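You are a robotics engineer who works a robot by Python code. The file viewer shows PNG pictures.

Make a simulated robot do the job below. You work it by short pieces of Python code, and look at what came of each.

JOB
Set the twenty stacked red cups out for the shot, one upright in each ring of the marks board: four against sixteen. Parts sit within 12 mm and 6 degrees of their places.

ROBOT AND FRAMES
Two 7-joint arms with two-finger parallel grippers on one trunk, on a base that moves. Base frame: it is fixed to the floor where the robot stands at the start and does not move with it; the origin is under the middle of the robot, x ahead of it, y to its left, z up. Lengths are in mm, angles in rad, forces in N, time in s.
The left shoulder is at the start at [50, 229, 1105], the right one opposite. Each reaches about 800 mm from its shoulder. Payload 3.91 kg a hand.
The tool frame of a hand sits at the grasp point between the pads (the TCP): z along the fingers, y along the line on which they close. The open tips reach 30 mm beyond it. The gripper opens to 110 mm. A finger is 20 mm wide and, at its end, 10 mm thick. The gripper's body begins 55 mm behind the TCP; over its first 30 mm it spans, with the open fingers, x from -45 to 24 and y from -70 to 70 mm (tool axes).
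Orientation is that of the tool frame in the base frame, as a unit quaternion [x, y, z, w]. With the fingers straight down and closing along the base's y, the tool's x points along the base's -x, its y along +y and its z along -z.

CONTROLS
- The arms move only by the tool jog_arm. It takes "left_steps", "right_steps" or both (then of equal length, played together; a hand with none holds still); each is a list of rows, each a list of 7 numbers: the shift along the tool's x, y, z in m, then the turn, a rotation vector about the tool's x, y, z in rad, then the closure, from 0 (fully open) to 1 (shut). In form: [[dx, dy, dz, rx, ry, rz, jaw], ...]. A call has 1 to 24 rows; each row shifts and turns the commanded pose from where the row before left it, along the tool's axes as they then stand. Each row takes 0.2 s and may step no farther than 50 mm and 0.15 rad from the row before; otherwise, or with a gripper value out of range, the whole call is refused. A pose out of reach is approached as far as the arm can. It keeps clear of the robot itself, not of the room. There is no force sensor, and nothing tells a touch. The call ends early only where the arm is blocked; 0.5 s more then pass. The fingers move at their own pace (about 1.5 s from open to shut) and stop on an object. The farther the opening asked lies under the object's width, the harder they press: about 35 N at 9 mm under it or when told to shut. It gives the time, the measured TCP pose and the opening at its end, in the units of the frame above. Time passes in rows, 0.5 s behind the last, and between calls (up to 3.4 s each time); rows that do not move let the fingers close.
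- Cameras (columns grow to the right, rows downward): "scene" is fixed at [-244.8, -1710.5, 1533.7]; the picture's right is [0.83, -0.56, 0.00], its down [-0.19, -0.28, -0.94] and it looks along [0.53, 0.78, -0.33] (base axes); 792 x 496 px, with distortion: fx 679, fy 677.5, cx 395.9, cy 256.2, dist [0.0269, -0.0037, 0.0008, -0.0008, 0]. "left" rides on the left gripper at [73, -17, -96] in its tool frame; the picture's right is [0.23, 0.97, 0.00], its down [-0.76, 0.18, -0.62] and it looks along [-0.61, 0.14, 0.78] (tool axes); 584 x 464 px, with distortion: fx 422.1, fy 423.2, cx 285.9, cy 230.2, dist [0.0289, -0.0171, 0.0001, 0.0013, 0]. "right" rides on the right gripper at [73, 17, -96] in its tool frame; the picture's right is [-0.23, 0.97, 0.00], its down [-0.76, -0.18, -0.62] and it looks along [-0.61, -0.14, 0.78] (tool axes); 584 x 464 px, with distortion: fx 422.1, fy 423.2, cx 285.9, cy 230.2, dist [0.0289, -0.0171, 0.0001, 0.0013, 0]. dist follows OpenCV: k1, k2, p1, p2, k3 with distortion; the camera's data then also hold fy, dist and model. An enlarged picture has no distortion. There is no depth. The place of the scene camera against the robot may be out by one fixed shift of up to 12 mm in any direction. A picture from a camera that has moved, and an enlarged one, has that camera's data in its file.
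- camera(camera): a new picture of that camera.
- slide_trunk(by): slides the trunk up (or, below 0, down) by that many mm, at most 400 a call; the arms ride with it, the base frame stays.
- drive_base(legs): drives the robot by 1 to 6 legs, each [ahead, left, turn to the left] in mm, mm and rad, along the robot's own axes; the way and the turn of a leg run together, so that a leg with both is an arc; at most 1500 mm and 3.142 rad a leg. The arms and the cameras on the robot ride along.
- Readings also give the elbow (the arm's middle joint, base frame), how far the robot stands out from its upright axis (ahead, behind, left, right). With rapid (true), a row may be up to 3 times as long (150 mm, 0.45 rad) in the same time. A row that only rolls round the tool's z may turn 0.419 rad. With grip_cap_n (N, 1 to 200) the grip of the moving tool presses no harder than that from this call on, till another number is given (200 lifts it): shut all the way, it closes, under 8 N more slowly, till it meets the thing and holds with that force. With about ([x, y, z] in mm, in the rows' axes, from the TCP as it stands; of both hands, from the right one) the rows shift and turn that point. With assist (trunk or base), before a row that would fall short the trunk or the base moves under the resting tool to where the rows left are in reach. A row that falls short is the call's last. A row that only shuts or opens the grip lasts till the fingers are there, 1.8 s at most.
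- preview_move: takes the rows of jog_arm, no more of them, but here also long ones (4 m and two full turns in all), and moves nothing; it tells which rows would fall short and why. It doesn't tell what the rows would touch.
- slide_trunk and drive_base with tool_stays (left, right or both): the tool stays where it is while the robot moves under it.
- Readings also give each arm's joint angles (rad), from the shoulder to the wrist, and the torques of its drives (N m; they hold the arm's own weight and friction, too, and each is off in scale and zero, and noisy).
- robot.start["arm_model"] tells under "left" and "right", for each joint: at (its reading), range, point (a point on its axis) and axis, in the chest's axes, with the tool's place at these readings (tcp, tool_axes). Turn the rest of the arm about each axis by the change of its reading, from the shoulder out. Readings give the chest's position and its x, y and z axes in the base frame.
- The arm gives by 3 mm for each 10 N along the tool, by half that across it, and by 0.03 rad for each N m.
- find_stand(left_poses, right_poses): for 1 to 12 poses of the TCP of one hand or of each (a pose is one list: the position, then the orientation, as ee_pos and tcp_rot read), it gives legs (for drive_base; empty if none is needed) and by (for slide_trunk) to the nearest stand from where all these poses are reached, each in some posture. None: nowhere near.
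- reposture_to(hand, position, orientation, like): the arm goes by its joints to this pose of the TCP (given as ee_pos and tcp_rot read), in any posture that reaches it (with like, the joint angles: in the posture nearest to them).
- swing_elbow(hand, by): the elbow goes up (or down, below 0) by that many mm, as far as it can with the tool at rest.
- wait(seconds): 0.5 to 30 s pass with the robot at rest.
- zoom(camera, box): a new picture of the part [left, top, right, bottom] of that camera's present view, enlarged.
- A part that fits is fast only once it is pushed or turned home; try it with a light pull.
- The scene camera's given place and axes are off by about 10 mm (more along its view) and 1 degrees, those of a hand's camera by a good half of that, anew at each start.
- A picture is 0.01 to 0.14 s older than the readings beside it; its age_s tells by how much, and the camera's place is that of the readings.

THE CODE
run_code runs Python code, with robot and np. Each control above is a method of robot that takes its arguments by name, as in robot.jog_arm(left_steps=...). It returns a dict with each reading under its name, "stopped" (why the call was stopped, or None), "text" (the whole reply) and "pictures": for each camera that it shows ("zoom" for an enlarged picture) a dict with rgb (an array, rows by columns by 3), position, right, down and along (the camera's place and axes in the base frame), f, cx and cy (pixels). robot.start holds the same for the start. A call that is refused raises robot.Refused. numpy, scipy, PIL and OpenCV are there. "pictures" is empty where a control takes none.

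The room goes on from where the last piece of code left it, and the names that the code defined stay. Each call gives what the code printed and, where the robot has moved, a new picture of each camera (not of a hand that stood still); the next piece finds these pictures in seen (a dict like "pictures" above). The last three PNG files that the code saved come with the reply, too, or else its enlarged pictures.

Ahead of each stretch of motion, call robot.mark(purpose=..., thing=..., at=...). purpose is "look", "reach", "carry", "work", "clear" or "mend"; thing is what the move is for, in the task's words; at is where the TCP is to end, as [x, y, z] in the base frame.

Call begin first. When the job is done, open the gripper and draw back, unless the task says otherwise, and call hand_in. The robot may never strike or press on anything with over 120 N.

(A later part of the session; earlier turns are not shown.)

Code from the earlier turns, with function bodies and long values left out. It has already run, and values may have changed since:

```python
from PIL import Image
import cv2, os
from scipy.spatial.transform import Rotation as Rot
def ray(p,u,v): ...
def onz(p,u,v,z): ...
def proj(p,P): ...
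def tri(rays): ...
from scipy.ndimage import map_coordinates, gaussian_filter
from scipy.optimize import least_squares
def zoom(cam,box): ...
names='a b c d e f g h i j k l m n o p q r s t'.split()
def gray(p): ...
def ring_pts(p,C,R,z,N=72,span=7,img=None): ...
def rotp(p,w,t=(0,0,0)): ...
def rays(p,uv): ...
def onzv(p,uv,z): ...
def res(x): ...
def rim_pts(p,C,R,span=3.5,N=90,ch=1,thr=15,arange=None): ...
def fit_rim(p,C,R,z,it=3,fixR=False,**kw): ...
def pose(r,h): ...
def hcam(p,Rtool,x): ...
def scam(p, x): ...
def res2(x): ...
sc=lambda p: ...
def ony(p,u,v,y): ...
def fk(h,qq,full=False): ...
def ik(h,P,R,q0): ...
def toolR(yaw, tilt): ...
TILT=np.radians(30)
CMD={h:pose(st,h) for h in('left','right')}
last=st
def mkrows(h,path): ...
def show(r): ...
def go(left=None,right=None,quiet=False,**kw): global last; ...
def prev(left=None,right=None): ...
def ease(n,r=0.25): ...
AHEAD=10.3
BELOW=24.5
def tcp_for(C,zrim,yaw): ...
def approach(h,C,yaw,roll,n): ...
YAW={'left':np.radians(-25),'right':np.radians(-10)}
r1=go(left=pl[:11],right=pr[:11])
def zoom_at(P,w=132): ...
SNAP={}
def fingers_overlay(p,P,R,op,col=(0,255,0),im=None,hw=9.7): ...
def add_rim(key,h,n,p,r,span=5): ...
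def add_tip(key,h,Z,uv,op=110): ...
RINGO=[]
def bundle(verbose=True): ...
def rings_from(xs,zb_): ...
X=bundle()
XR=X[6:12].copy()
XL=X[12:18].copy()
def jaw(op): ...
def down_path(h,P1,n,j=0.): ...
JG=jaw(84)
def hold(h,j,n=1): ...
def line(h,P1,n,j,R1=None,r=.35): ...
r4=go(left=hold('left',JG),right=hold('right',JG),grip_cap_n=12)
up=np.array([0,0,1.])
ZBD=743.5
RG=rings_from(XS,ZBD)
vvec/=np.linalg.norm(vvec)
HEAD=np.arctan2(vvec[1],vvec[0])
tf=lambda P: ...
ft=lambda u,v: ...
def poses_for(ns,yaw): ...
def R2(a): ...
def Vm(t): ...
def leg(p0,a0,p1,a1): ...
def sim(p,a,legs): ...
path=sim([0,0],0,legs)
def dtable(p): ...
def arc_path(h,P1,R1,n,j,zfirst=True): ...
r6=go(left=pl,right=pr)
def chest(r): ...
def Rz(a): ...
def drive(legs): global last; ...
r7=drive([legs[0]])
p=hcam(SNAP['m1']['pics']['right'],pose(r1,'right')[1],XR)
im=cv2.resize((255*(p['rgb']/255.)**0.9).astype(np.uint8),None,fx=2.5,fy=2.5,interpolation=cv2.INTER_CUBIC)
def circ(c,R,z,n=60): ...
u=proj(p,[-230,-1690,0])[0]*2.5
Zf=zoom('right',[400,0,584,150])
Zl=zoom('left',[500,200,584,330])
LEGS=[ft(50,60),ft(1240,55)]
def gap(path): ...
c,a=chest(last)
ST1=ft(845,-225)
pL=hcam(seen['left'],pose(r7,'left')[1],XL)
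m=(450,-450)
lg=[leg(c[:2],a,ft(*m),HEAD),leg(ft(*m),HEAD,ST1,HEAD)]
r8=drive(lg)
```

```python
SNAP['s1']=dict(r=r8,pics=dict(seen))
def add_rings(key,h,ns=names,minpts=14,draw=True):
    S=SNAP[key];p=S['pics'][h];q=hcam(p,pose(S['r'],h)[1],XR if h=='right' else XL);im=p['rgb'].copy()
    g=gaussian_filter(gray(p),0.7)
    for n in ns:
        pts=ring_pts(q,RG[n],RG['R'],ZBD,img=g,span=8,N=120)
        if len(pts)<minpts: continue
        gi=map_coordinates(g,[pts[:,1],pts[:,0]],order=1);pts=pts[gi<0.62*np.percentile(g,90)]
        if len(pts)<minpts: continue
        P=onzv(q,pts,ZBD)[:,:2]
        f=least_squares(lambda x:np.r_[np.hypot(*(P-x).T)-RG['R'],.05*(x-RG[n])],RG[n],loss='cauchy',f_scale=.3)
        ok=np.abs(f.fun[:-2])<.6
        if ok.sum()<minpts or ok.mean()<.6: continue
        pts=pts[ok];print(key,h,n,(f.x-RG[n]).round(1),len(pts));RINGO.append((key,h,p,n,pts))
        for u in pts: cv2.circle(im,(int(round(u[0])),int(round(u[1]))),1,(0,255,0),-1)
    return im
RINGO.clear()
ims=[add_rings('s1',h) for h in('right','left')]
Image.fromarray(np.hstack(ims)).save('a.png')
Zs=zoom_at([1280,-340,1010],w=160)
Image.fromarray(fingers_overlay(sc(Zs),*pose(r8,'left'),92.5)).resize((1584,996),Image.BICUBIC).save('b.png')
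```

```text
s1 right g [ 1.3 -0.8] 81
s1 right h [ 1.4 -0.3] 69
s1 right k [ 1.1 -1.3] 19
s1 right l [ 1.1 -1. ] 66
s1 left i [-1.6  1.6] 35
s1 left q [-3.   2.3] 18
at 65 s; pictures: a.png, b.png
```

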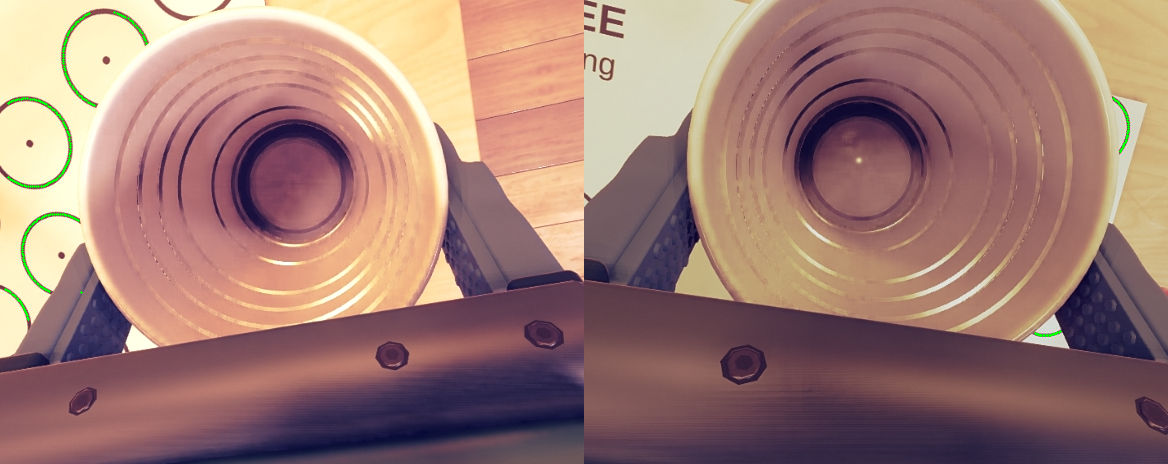

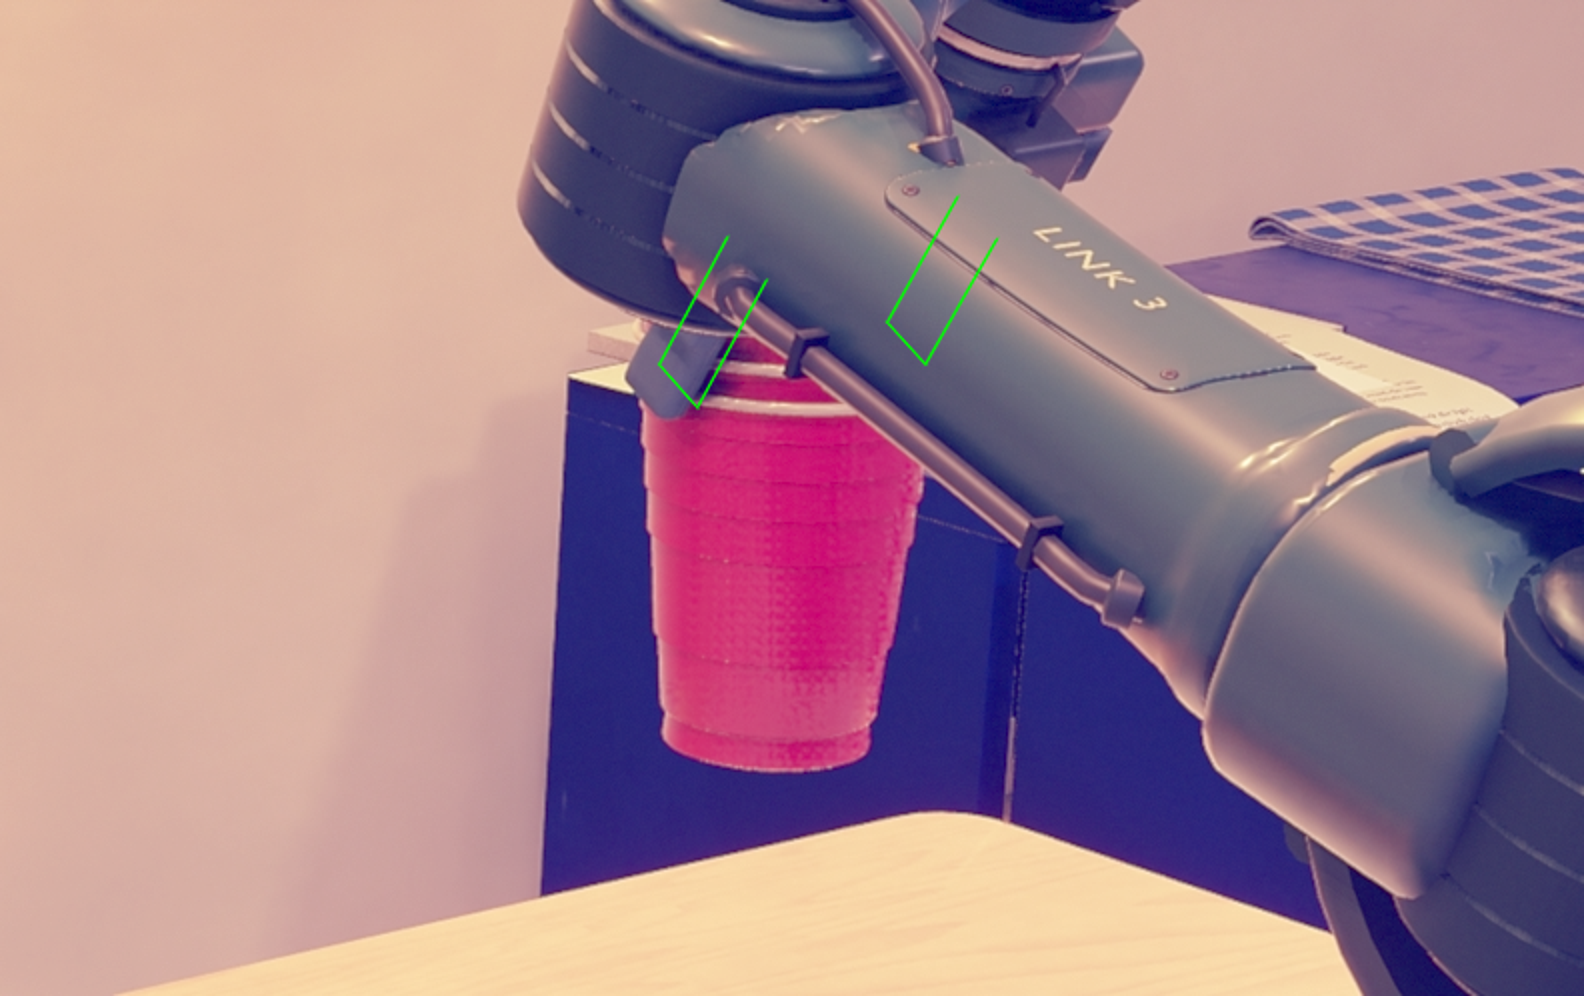

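```python
X[30]=743.5
import inspect
X=bundle();XS=X[:6].copy();XR=X[6:12].copy();XL=X[12:18].copy();STK=dict(zip('ABCD',X[22:30].reshape(4,2)));ZTOP=X[18]
RG0=RG;RG=rings_from(XS,X[30]);print({n:(RG[n]-RG0[n]).round(1) for n in 'aegit'},np.linalg.norm(RG['i']-RG['t'])/4)
def inhand(h,p,r,k,draw=False):
    # top rim of k held cups, in the hand's level frame (ahead, left, up from the TCP)
    P,R=pose(r,h);q=hcam(p,R,XR if h=='right' else XL)
    Lv=R@toolR(0,TILT).T
    q=dict(q);q['position']=Lv.T@(q['position']-P)
    for a in('right','down','along'): q[a]=Lv.T@q[a]
    C=np.array([AHEAD,0,-BELOW+11*(k-1)+1.])
    for span in(4,2.5,2.5):
        pts=rim_pts(q,C,45.5,span=span,N=120,thr=8)
        f=least_squares(lambda x:np.hypot(*(onzv(q,pts,x[2])[:,:2]-x[:2]).T)-45.5,C,loss='cauchy',f_scale=.3);C=f.x
    if draw:
        im=p['rgb'].copy()
        for u in pts: cv2.circle(im,(int(round(u[0])),int(round(u[1]))),1,(0,255,0),-1)
        return C,im
    return C,len(pts),np.median(np.abs(f.fun))
for h in('left','right'): print(h,inhand(h,seen[h],r8,5))
for h,n in(('left','C'),('right','A')):
    P,R=pose(r4,h);Lv=R@toolR(0,TILT).T;print(h,'from grasp',Lv.T@(np.r_[STK[n],ZTOP]-P))
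Image.fromarray(np.hstack([inhand(h,seen[h],r8,5,True)[1] for h in('left','right')])).save('a.png')
```

```text
scene [17.34  17.06   6.531  0.013  0.013  0.002] [1.542 2.753 1.036 0.    0.    0.001]
R [ 5.154  5.8   -3.853 -0.003 -0.001  0.014] [0.358 0.405 0.594 0.002 0.002 0.002]
L [-9.324 -2.016  6.129 -0.004  0.001  0.008]
[899.741  45.55    9.68   29.844] [0.604 0.074 0.095 0.47 ] zb 743.0307351519334 0.7305270550171928
[[ 494.039 -371.62 ]
 [ 574.448 -256.265]
 [ 634.013 -103.582]
 [ 633.556 -380.061]] [0.379 0.41  0.394 0.429 0.366 0.498 0.515 0.442]
('m0', 'right') [ 0.355 -0.435 -0.731 -0.001 -0.    -0.   ]
('m1', 'left') [ 0.288 -0.819 -0.048 -0.001  0.    -0.001]
('m1', 'right') [-0.325 -0.504 -0.136 -0.    -0.    -0.001]
('m2', 'left') [ 0.239  0.919  1.733  0.001 -0.     0.   ]
('m2', 'right') [-0.59   0.959  0.025  0.001  0.001 -0.   ]
('s1', 'left') [ 0.095 -0.072  0.079 -0.001 -0.001 -0.   ]
('s1', 'right') [-0.147  0.163 -0.212  0.001 -0.    -0.   ]
rms 0.46653259057636337
{'a': array([ 0.5, -0.2]), 'e': array([ 1., -0.]), 'g': array([ 1.3, -0. ]), 'i': array([1.5, 0.1]), 't': array([ 1.5, -0.5])} 99.8269609220516
left (array([11.44 , -0.343, 19.258]), 45, np.float64(0.12284878006968825))
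right (array([10.81 ,  0.251, 21.055]), 61, np.float64(0.11141111957608274))
left from grasp [11.422  1.269 19.556]
right from grasp [ 9.832  0.558 21.816]
at 65 s; pictures: a.png
```

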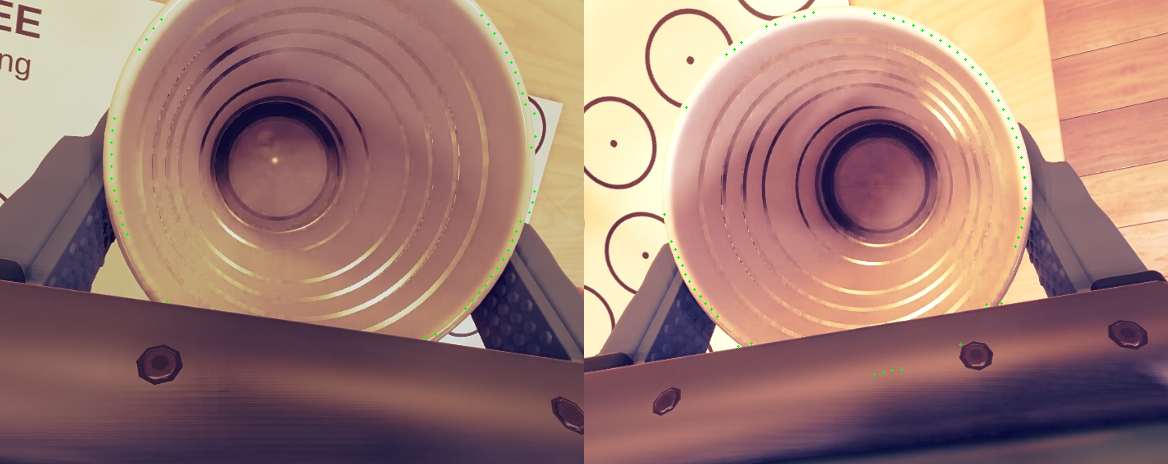

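```python
RT=toolR(HEAD,TILT);ZBD=743.3
OFF={'left':np.array([11.4,0,19.4]),'right':np.array([10.5,0,21.3])}  # top rim from the TCP
NH={'left':5,'right':5}
ZR_TOP1=899.7+4-44   # rim of a single cup standing on the board
def set_pose(h,n):
    o=Rz(HEAD)@OFF[h];return np.r_[RG[n],ZR_TOP1+11*(NH[h]-1)]-o
def sm(t): t=np.clip(t,0,1);return t*t*(3-2*t)
def glide(h,P1,R1,n,j,txy=(0,.75),tz=(0.1,1)):
    P0,R0_=CMD[h];w=Rot.from_matrix(R1@R0_.T).as_rotvec();out=[]
    for t in (np.arange(n)+1)/n:
        a=sm((t-txy[0])/(txy[1]-txy[0]));b=sm((t-tz[0])/(tz[1]-tz[0]))
        out.append((np.r_[P0[:2]+(P1[:2]-P0[:2])*a,P0[2]+(P1[2]-P0[2])*b],Rot.from_rotvec(w*a).as_matrix()@R0_,j))
    return out
T=set_pose('left','g');pl=glide('left',T+12*up,RT,10,JG)
print(prev(left=pl+[(T,RT,JG)]))
robot.mark(purpose='carry',thing='red cups to a ring of the sixteen',at=[float(v) for v in T])
r=go(left=pl);print(T)
def cup_overlay(Z,cups,im=None,col=(0,255,0)):
    q=sc(Z);im=(255*(Z['rgb']/255.)**0.8).astype(np.uint8).copy() if im is None else im
    for C,R in cups:
        for u in proj(q,circ(C,R,C[2],36)): cv2.circle(im,(int(u[0]*16),int(u[1]*16)),12,col,-1,cv2.LINE_AA,4)
    return im
Z=zoom_at([*RG['g'],820]);P,R=pose(r,'left');Ct=P+R@toolR(0,TILT).T@OFF['left']
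Image.fromarray(cup_overlay(Z,[(Ct,45.5),(Ct-[0,0,160.7],30),(np.r_[RG['g'],ZBD],RG['R'])])).resize((1584,996),Image.BICUBIC).save('a.png')
```

```text
every row is in reach
left [1372.1 -370.   896.3] err [-0.3 -3.9 -0. ] [-0.001 -0.    -0.009] open 92.5 q [1.593, -0.234, -1.77, 1.018, -1.96, 1.257, 1.344] elb [1084.6, -568.6, 1105.5]
right [1599.2 -453.8  963.3] err [-1.8  0.2 -1.7] [ 0.002 -0.002 -0.003] open 92.4 q [0.785, 1.216, -0.555, 1.981, -2.0, 1.471, 0.578] elb [1728.7, -801.8, 1031.5]
t 67.8 stopped None base [1208.5, -922.0, 1.52] chest [1205.9, -920.3, 1103.8] [0.049, 0.9988, -0.0001]
[1372.435 -366.146  884.3  ]
at 68 s; pictures: scene, left, a.png
```

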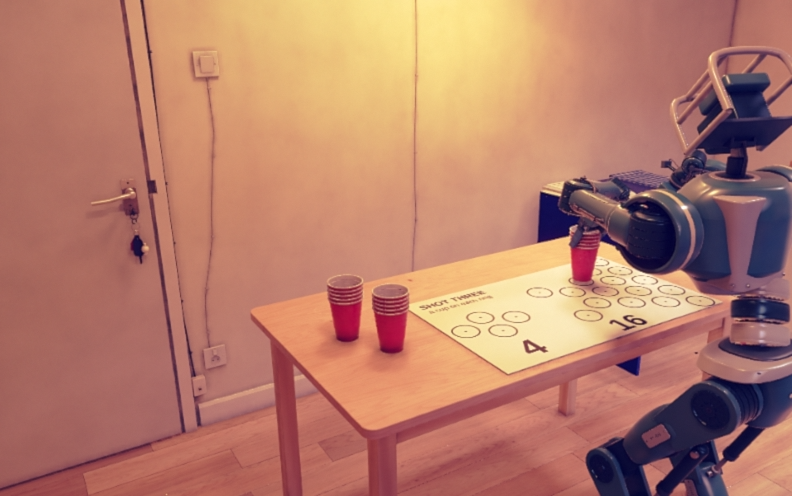

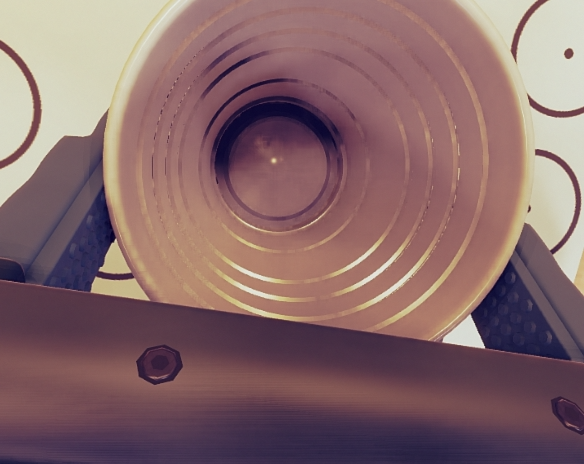

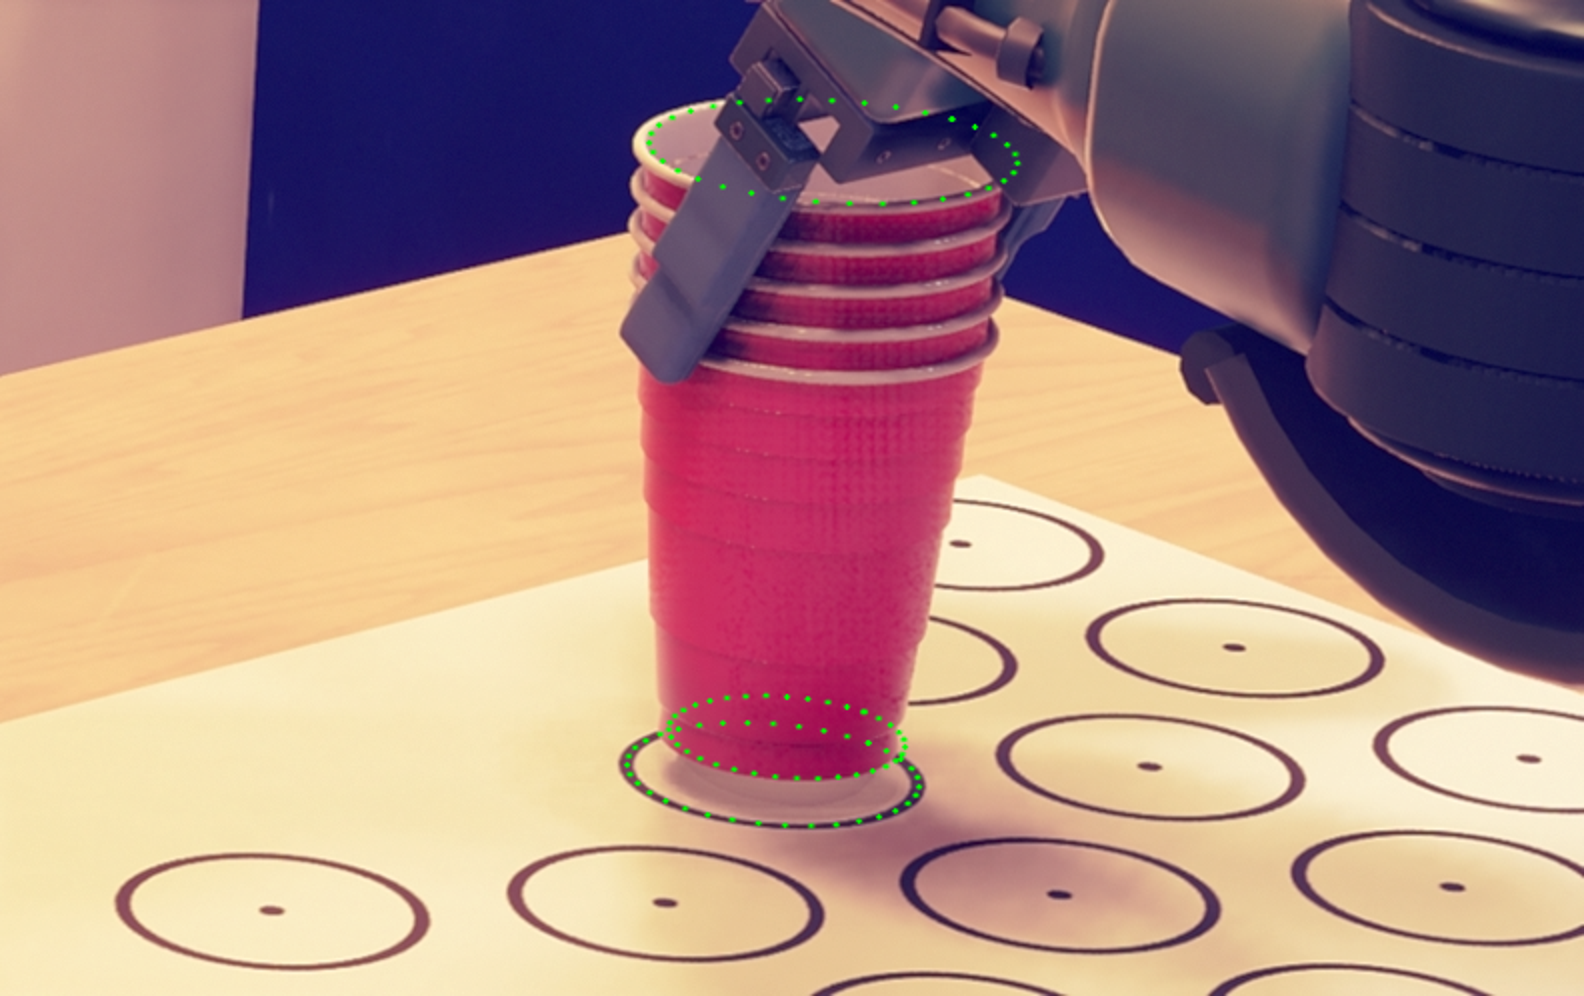

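```python
SNAP['h1']=dict(r=r,pics=dict(seen),z=Z)
im=add_rings('h1','left');Image.fromarray(im).save('a.png')
def scene_rim(Z,C,arc=1.25,lower=False):
    q=sc(Z);a0=np.arctan2(q['position'][1]-C[1],q['position'][0]-C[0]);C=np.array(C,float)
    for span in(4,3):
        pts=rim_pts(q,C,45.55,span=span,N=90,thr=10,arange=(a0-arc,a0+arc) if lower else None)
        f=least_squares(lambda x:np.hypot(*(onzv(q,pts,C[2])[:,:2]-x).T)-45.55,C[:2],loss='cauchy',f_scale=.3);C[:2]=f.x
    return C,len(pts),np.median(np.abs(f.fun))
print(Ct,scene_rim(Z,Ct),RG['g'])
print(inhand('left',seen['left'],r,5))
```

```text
h1 left e [ 0.3 -1.8] 32
h1 left i [ 0.2 -1.4] 33
h1 left n [-1.  -1.3] 26
[1372.898 -358.601  915.684] (array([1370.788, -357.76 ,  915.684]), 39, np.float64(0.06854282108582765)) [1373.136 -354.767]
(array([10.498, -0.134, 19.084]), 32, np.float64(0.13041851839266982))
at 68 s; pictures: a.png
```

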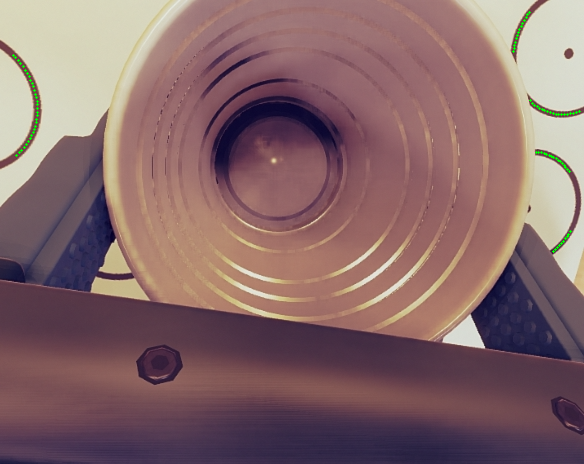

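```python
BIAS={'left':np.array([-0.2,1.6,0]),'right':np.zeros(3)}
JO=jaw(102)
def err(h): return pose(last,h)[0]-CMD[h][0]
def G(h,path,**kw): return go(**{h:path},**kw)
def setdown(h,n):
    T=set_pose(h,n);P1=T-err(h)-BIAS[h];P0,R=CMD[h]
    path=[(np.r_[P0[:2]+(P1[:2]-P0[:2])*a,P0[2]+(P1[2]-P0[2])*b],RT,JG) for a,b in((.7,.35),(1,.8),(1,1))]
    r=G(h,path,quiet=True);P=pose(r,h)[0];print('set',n,'off',(P+BIAS[h]-T).round(1),Rot.from_matrix(pose(r,h)[1]@RT.T).as_rotvec().round(4),r[h+'_opening']);return r
ZG=895.3
def shift_up(h,n):
    # let go, and move the fingers up one rim
    G(h,hold(h,JO),quiet=True)
    NH[h]-=1
    e=err(h);P0,R=CMD[h];P1=P0.copy();P1[2]=ZG-e[2]
    r=G(h,line(h,P1,2,JO),quiet=True);print('up',pose(r,h)[0],r[h+'_opening']);return r
setdown('left','g')
robot.mark(purpose='reach',thing='the red cups above the one just set',at=[float(v) for v in np.r_[T[:2],ZG]])
r=shift_up('left','g')
def look(h,n,r,fn='a.png',z=830):
    Z=zoom_at([*RG[n],z]);im=fingers_overlay(sc(Z),*pose(r,h),r[h+'_opening'],(0,255,255),(255*(Z['rgb']/255.)**0.8).astype(np.uint8).copy())
    im=cup_overlay(Z,[(np.r_[RG[n],ZR_TOP1+11*NH[h]],45.5),(np.r_[RG[n],ZBD],30)],im)
    Image.fromarray(im).resize((1584,996),Image.BICUBIC).save(fn);return Z
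Z=look('left','g',r);print(scene_rim(Z,np.r_[RG['g'],903.7]),RG['g'])
```

```text
set g off [-1.3 -1.3  1.2] [-0.001 -0.    -0.009] 92.5
up [1370.3 -367.4  894.9] 102.7
(array([1370.746, -354.935,  903.7  ]), 49, np.float64(0.14072238733016462)) [1373.136 -354.767]
at 70 s; pictures: scene, left, a.png
```

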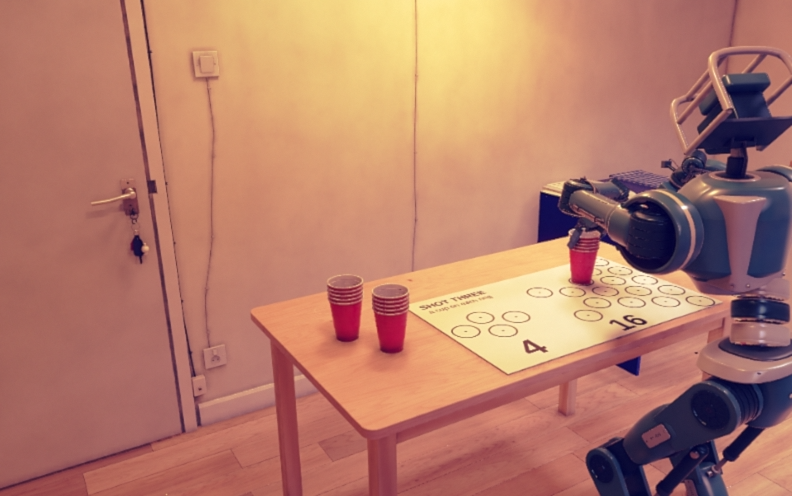

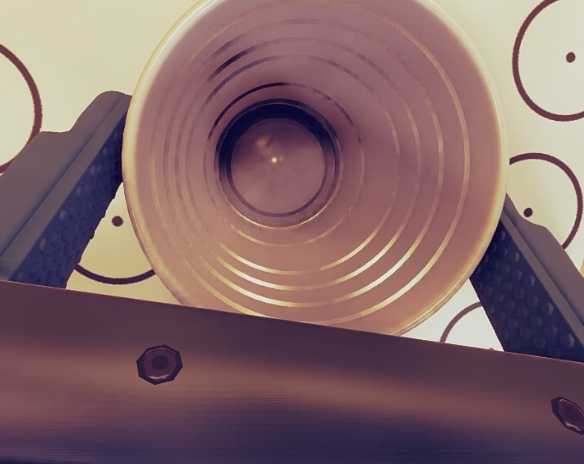

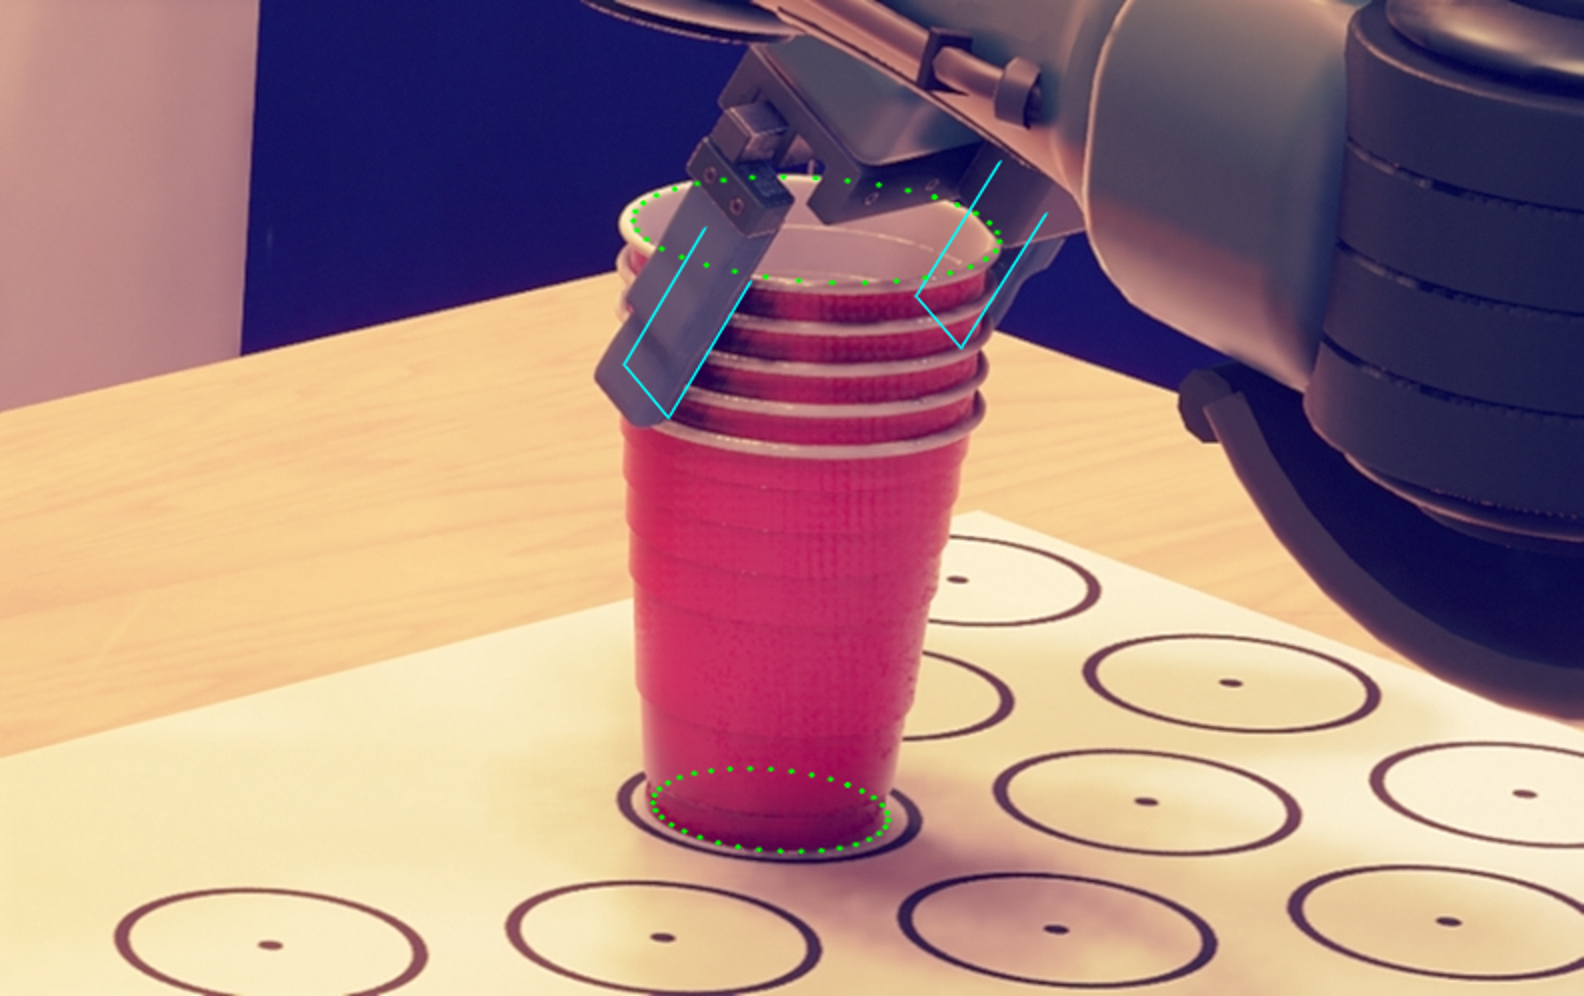

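```python
print(inhand('left',seen['left'],r,4))
def arch(h,P1,peak=150,n=18,tu=.43,txy=(.30,.70),td=.57):
    P0,R=CMD[h];zp=884.3+peak;out=[]
    for t in (np.arange(n)+1)/n:
        a=sm((t-txy[0])/(txy[1]-txy[0]))
        z=P0[2]+(zp-P0[2])*sm(t/tu)+(P1[2]-zp)*sm((t-td)/(1-td))
        out.append((np.r_[P0[:2]+(P1[:2]-P0[:2])*a,z],RT,JG))
    return out
def clearance(path,P0,src,others):
    # cone against the rims of standing cups; returns least gap to the source cup's inside / to other cups' outsides
    pts=[P0]+[p[0] for p in path];g1=g2=99
    for a,b in zip(pts,pts[1:]):
        for s_ in np.linspace(0,1,10):
            P=a+(b-a)*s_;c=P[:2]+AHEAD*vvec;hb=P[2]-884.3   # height of the held cup's bottom
            dep=118-hb
            rr=30+max(dep,0)*14.5/118
            for n in others+[src]:
                d=np.linalg.norm(c-RG[n])
                if n==src and d<30:
                    if hb>60: g1=min(g1,np.hypot(44-rr-d,min(dep,0)) if dep<0 and 44-rr-d>0 else (44-rr-d if dep>=0 else -dep))
                else: g2=min(g2,(d-47-rr) if dep>=0 else np.hypot(max(d-77,0),dep))
    return round(g1,1),round(g2,1)
r=G('left',hold('left',JG))
robot.mark(purpose='carry',thing='red cups to a ring of the sixteen',at=[float(v) for v in set_pose('left','l')])
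P1=set_pose('left','l')-err('left')-BIAS['left']+12*up
pa=arch('left',P1);print(clearance(pa,CMD['left'][0],'g',['f','k','h','m']));print(np.array([p[0]-CMD['left'][0] for p in pa]).round(1))
r=G('left',pa[:5])
Z=look('left','g',r,z=880)
```

```text
(array([ 9.584, -1.16 ,  9.4  ]), 31, np.float64(0.0688199922045385))
left [1370.4 -367.3  894.9] err [-2.6 -3.4  0.7] [-0.001 -0.    -0.009] open 93.1 q [1.59, -0.234, -1.77, 1.009, -1.96, 1.251, 1.337] elb [1088.9, -567.4, 1104.7]
right [1599.2 -453.9  963.3] err [-1.8  0.1 -1.7] [ 0.002 -0.002 -0.003] open 92.4 q [0.785, 1.216, -0.555, 1.981, -2.0, 1.471, 0.578] elb [1728.7, -801.8, 1031.5]
t 71.4 stopped None base [1208.5, -922.0, 1.52] chest [1205.8, -920.4, 1103.8] [0.049, 0.9988, 0.0]
(np.float64(6.0), np.float64(5.6))
[[   0.     0.     6.4]
 [   0.     0.    23.2]
 [   0.     0.    46.8]
 [   0.     0.    73.6]
 [   0.     0.    99.9]
 [  -0.1   -2.   122. ]
 [  -0.5  -12.6  136.5]
 [  -1.2  -29.7  140.1]
 [  -2.   -50.1  140.1]
 [  -2.8  -70.4  140.1]
 [  -3.4  -87.5  136.3]
 [  -3.9  -98.2  120.8]
 [  -3.9 -100.1   97.1]
 [  -3.9 -100.1   69. ]
 [  -3.9 -100.1   40.4]
 [  -3.9 -100.1   15.2]
 [  -3.9 -100.1   -2.7]
 [  -3.9 -100.1   -9.6]]
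left [1370.  -365.6  995.2] err [-3.  -1.7  1.1] [ 0.     0.001 -0.007] open 91.1 q [1.752, -0.229, -1.646, 0.99, -1.85, 1.386, 1.236] elb [1078.6, -571.2, 1156.2]
right [1599.2 -453.7  963.2] err [-1.8  0.3 -1.8] [ 0.002 -0.002 -0.003] open 92.4 q [0.785, 1.216, -0.555, 1.981, -2.0, 1.471, 0.578] elb [1728.7, -801.8, 1031.5]
t 72.9 stopped None base [1208.5, -922.0, 1.52] chest [1205.9, -920.2, 1103.7] [0.049, 0.9988, -0.0002]
at 73 s; pictures: scene, left, a.png
```

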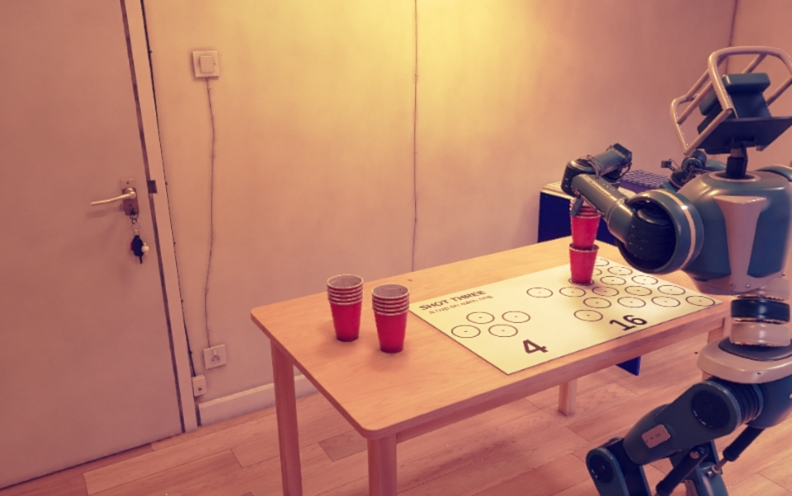

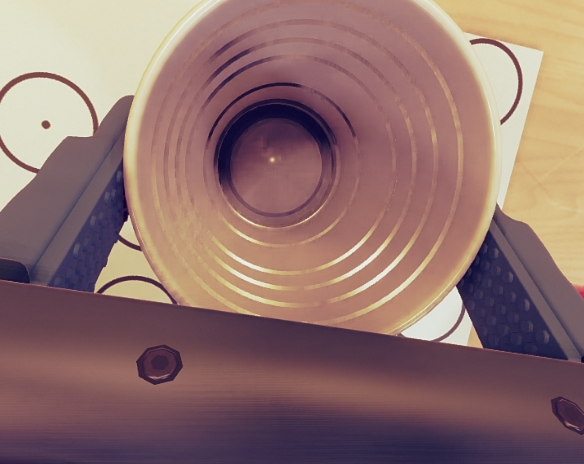

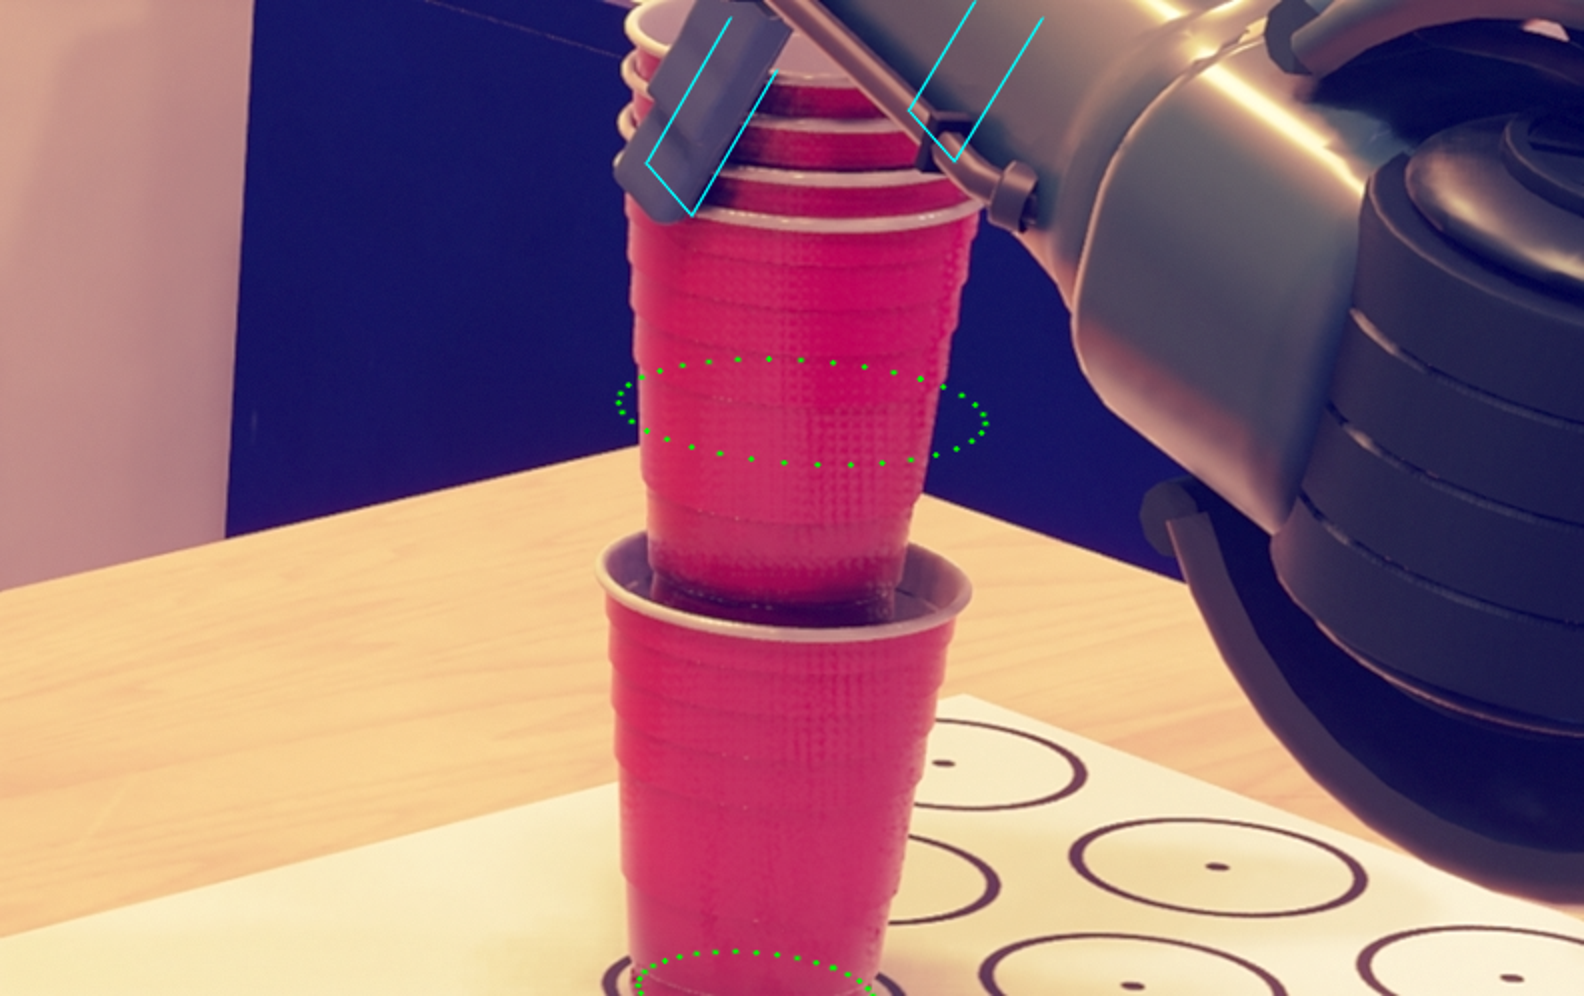

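```python
def levelcam(h,p,r):
    P,R=pose(r,h);q=dict(hcam(p,R,XR if h=='right' else XL));Lv=R@toolR(0,TILT).T
    q['position']=Lv.T@(q['position']-P)
    for a in('right','down','along'): q[a]=Lv.T@q[a]
    return q
def edge_pts(q,C,R,span,sign,N=90,ch=None,thr=2.0):
    g=gaussian_filter(q['rgb'].astype(float).mean(2) if ch is None else q['rgb'][...,ch].astype(float),0.8);H,W=g.shape;out=[]
    rr=np.linspace(R-span,R+span,61)
    for a in np.linspace(0,2*np.pi,N,endpoint=False):
        uv=proj(q,np.c_[C[0]+rr*np.cos(a),C[1]+rr*np.sin(a),np.full(61,C[2])])
        if uv.min()<2 or uv[:,0].max()>W-3 or uv[:,1].max()>H-3: continue
        v=map_coordinates(g,[uv[:,1],uv[:,0]],order=3,prefilter=False);d=np.gradient(v)/np.linalg.norm(uv[1]-uv[0])
        d=np.abs(d) if sign==0 else sign*d
        k=d.argmax()
        if k<2 or k>58 or d[k]<thr: continue
        out.append(uv[k])
    return np.array(out)
def circ_fit(q,C,R,sign,spans,free='R',**kw):
    C=np.array(C,float)
    for span in spans:
        pts=edge_pts(q,C,R,span,sign,**kw)
        if free=='R':
            f=least_squares(lambda x:np.hypot(*(onzv(q,pts,C[2])[:,:2]-x[:2]).T)-x[2],[C[0],C[1],R],loss='cauchy',f_scale=.2);C[:2]=f.x[:2];R=f.x[2]
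        else:
            f=least_squares(lambda x:np.hypot(*(onzv(q,pts,x[2])[:,:2]-x[:2]).T)-R,C,loss='cauchy',f_scale=.2);C=f.x
    return C,R,pts,np.median(np.abs(f.fun))
SNAP['u1']=dict(r=r,pics=dict(seen))
ims=[]
for key,h,zt in[('m2','left',899.7-958.2-1),('m2','right',899.7-958.4),('s1','left',19.4),('s1','right',21.3),('h1','left',19.4),('u1','left',8.8)]:
    S=SNAP[key];q=levelcam(h,S['pics'][h],S['r'])
    c0=np.array([10.5,0.]) if key!='m2' else (Rz(-YAW[h])@np.r_[STK['C' if h=='left' else 'A']-pose(S['r'],h)[0][:2],0])[:2]
    Cb,Rb,pts,e=circ_fit(q,[*c0,zt-108],25.0,-1,(3.5,2,1.5))
    Ct,Rt,pt2,e2=circ_fit(q,[*c0,zt],47,0,(1.5,1,.8))
    print(key,h,c0.round(1),'foot',Cb.round(1),round(Rb,2),len(pts),round(e,2),'| top',Ct.round(1),round(Rt,2),len(pt2),round(e2,2))
    im=q['rgb'].copy()
    for u in np.r_[pts,pt2]: cv2.circle(im,(int(round(u[0])),int(round(u[1]))),1,(0,255,0),-1)
    ims.append(im)
Image.fromarray(np.vstack([np.hstack(ims[:3]),np.hstack(ims[3:])])).save('a.png')
im=add_rings('u1','left')
```

```text
m2 left [ 7.5 -4.7] foot [   7.9   -5.4 -167.5] 23.22 90 0.03 | top [  7.4  -6.  -59.5] 46.34 88 0.11
m2 right [ 9.1 -2.4] foot [   8.8   -3.2 -166.7] 23.39 85 0.06 | top [  9.5  -2.8 -58.7] 46.66 89 0.14
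s1 left [10.5  0. ] foot [ 11.3   0.8 -88.6] 23.1 90 0.05 | top [10.7 -0.2 19.4] 46.91 43 0.02
s1 right [10.5  0. ] foot [ 10.5   0.4 -86.7] 23.1 90 0.09 | top [10.2  0.1 21.3] 46.74 71 0.14
h1 left [10.5  0. ] foot [ 10.3   1.3 -88.6] 23.07 90 0.05 | top [ 9.7  0.1 19.4] 46.77 46 0.04
u1 left [10.5  0. ] foot [ 10.5   0.3 -99.2] 23.04 90 0.19 | top [ 9.8 -1.   8.8] 46.66 47 0.15
u1 left e [-1.1 -0.4] 51
u1 left i [ 0.4 -0.4] 52
u1 left k [-0.5 -0.8] 33
at 73 s; pictures: a.png
```

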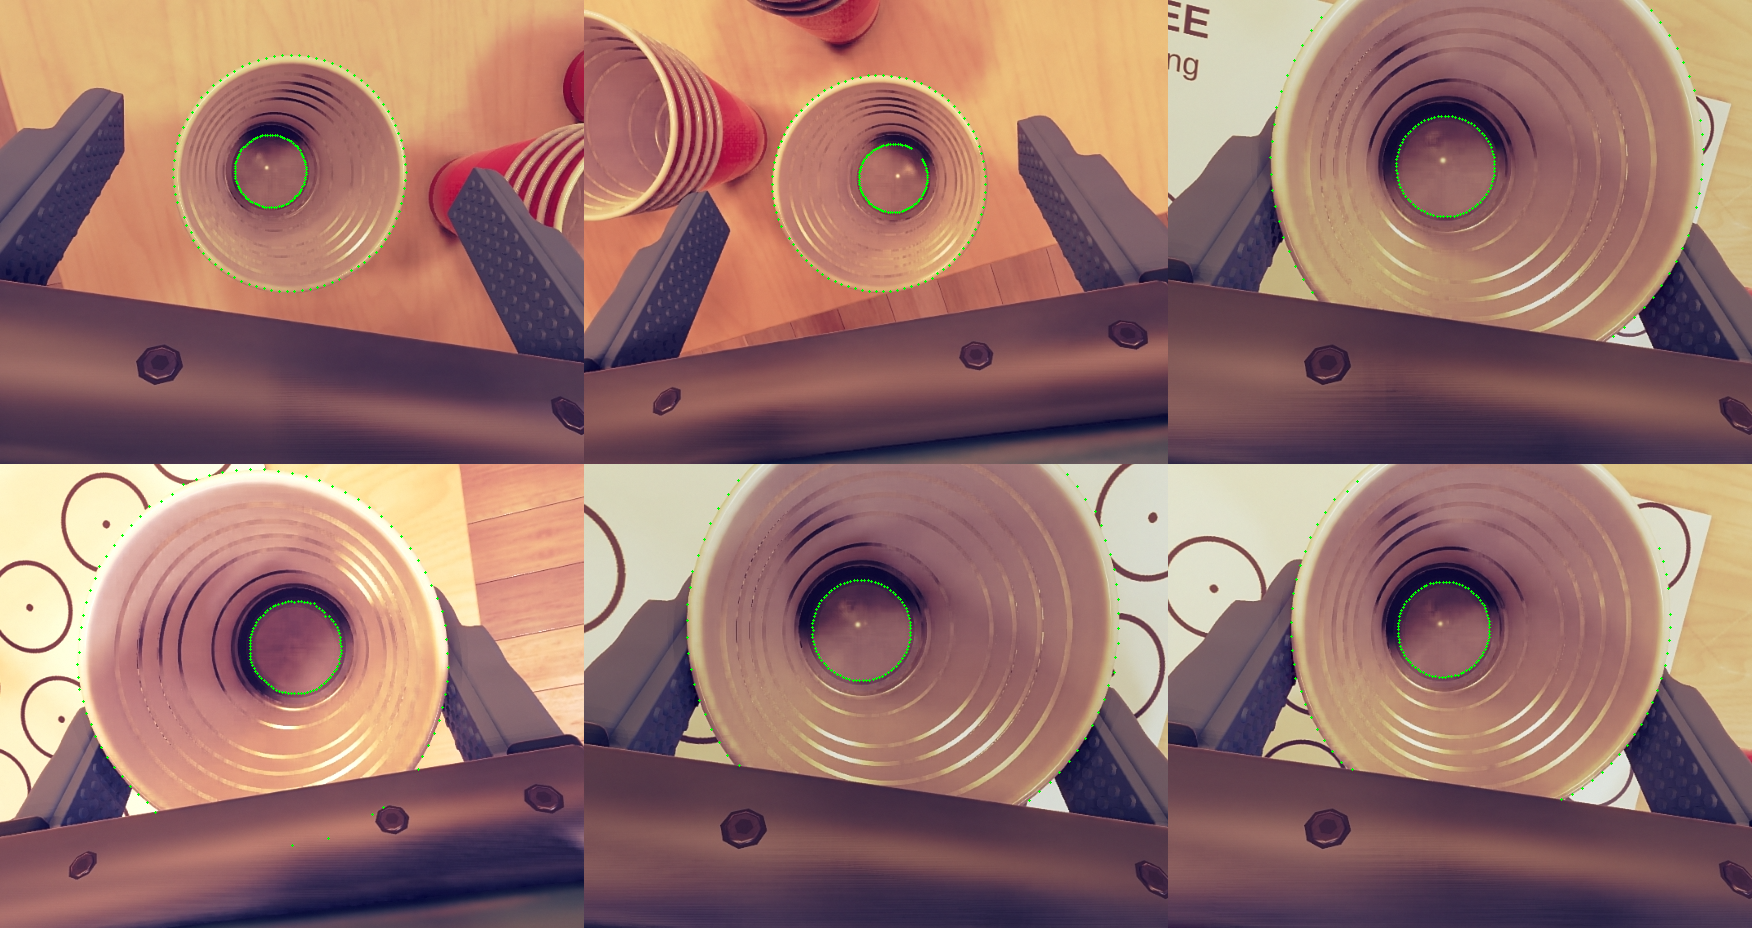

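```python
def mount(h):
    ts=[];ws=[]
    for k,S in SNAP.items():
        if 'pics' in S and h in S['pics'] and k not in('h1','u1') or (k in('h1','u1') and h=='left'):
            P,R=pose(S['r'],h);p=S['pics'][h];ts.append(R.T@(p['position']-P));ws.append(R.T@np.stack([p['right'],p['down'],p['along']],1))
    return np.mean(ts,0),Rot.from_matrix(np.array(ws)).mean().as_matrix(),np.std(ts,0)
MT={h:mount(h) for h in('left','right')};print(MT)
def picpose(h,p):
    R=Rot.from_matrix(np.stack([p['right'],p['down'],p['along']],1)@MT[h][1].T).as_matrix();return p['position']-R@MT[h][0],R
ROFF={'left':[],'right':[]}
def measure(h,n,k=None,save=None):
    k=NH[h] if k is None else k
    p=robot.camera(camera=h)['pictures'][h];P,R=picpose(h,p);q=hcam(p,R,XR if h=='right' else XL)
    Lv=R@toolR(0,TILT).T;c0=P+Lv@np.array([10.5,0,-25+11*(k-1)]) if k else None
    if save=='standing': c0[2]=ZR_TOP1+11*(k-1)
    Cf,Rf,pf,ef=circ_fit(q,c0-[0,0,114],23.8,-1,(3.5,2,1.5))
    Ct,Rt,pt,et=circ_fit(q,[*(0.5*(Cf[:2]+c0[:2])),c0[2]],46.75,0,(1.6,1,.8),free='z')
    g=gaussian_filter(gray(p),0.7);offs=[];im=p['rgb'].copy()
    for m in names:
        if m in DONE: continue
        pts=ring_pts(q,RG[m],RG['R'],743.0,img=g,span=7,N=120)
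        if len(pts)<18: continue
        gi=map_coordinates(g,[pts[:,1],pts[:,0]],order=1);pts=pts[gi<0.62*np.percentile(g,90)]
        if len(pts)<18: continue
        Q=onzv(q,pts,743.0)[:,:2]
        f=least_squares(lambda x:np.r_[np.hypot(*(Q-x).T)-RG['R'],.05*(x-RG[m])],RG[m],loss='cauchy',f_scale=.3);ok=np.abs(f.fun[:-2])<.5
        if ok.sum()<18 or ok.mean()<.7 or np.linalg.norm(f.x-RG[m])>4.5: continue
        offs.append(Q[ok]-RG[m]);pf=np.r_[pf,pts[ok]]
    prior=np.mean(ROFF[h][-4:],0) if ROFF[h] else np.zeros(2)
    if offs:
        Q=np.concatenate(offs);ro=least_squares(lambda x:np.r_[np.hypot(*(Q-x).T)-RG['R'],1.5*(x-prior)],prior).x;ROFF[h].append(ro)
    else: ro=prior
    for u in np.r_[pf,pt]: cv2.circle(im,(int(round(u[0])),int(round(u[1]))),1,(0,255,0),-1)
    M=dict(P=P,foot=Cf,top=Ct,ro=ro,d=RG[n]+ro-Cf[:2],im=im,Rf=Rf,inh=Lv.T@(Ct-P),nr=len(offs))
    print(f'{h} {n} k={k}: need {M["d"].round(1)} ringoff {ro.round(1)}({len(offs)}) lean {(Ct[:2]-Cf[:2]).round(1)} Rf {Rf:.2f} topz {Ct[2]:.1f} (rest {ZR_TOP1+11*(k-1):.1f}) inhand {M["inh"].round(1)} fit {ef:.2f} {et:.2f} {len(pt)} pic-read {(P-pose(last,h)[0]).round(1)}')
    return M
DONE=['g']
r=G('left',pa[5:])
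M=measure('left','l');Image.fromarray(M['im']).save('b.png')
Z=zoom_at([*RG['l'],830]);Image.fromarray(cup_overlay(Z,[(np.r_[RG['g'],ZR_TOP1],45.5)])).save('a.png');print(scene_rim(Z,np.r_[RG['g'],ZR_TOP1])[0][:2]-RG['g'])
```

```text
{'left': (array([ 72.746, -17.205, -96.403]), array([[ 0.228, -0.762, -0.606],
       [ 0.974,  0.178,  0.142],
       [-0.001, -0.622,  0.783]]), array([0.892, 1.209, 0.791])), 'right': (array([ 72.597,  17.273, -95.977]), array([[-0.227, -0.762, -0.607],
       [ 0.974, -0.178, -0.141],
       [-0.   , -0.623,  0.782]]), array([0.255, 0.741, 0.218]))}
left [1367.  -468.1  887. ] err [-2.  -4.1  2.4] [ 0.003 -0.001 -0.002] open 90.5 q [1.634, -0.175, -1.799, 1.44, -2.014, 1.379, 1.698] elb [1067.6, -562.4, 1116.9]
right [1599.  -454.   963.5] err [-2.   0.  -1.5] [ 0.002 -0.002 -0.003] open 92.4 q [0.785, 1.216, -0.555, 1.981, -2.0, 1.471, 0.578] elb [1728.7, -801.8, 1031.5]
t 76.0 stopped None base [1208.5, -922.0, 1.52] chest [1205.7, -920.6, 1103.9] [0.049, 0.9988, 0.0003]
left l k=4: need [-0.4  0.1] ringoff [-1.2 -2.6](3) lean [ 1.  -1.9] Rf 23.58 topz 893.7 (rest 892.7) inhand [10.1 -1.4  6.2] fit 0.26 0.13 46 pic-read [-1.9 -0.9  0.5]
[-1.959  0.891]
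at 76 s; pictures: scene, left, b.png, a.png
```

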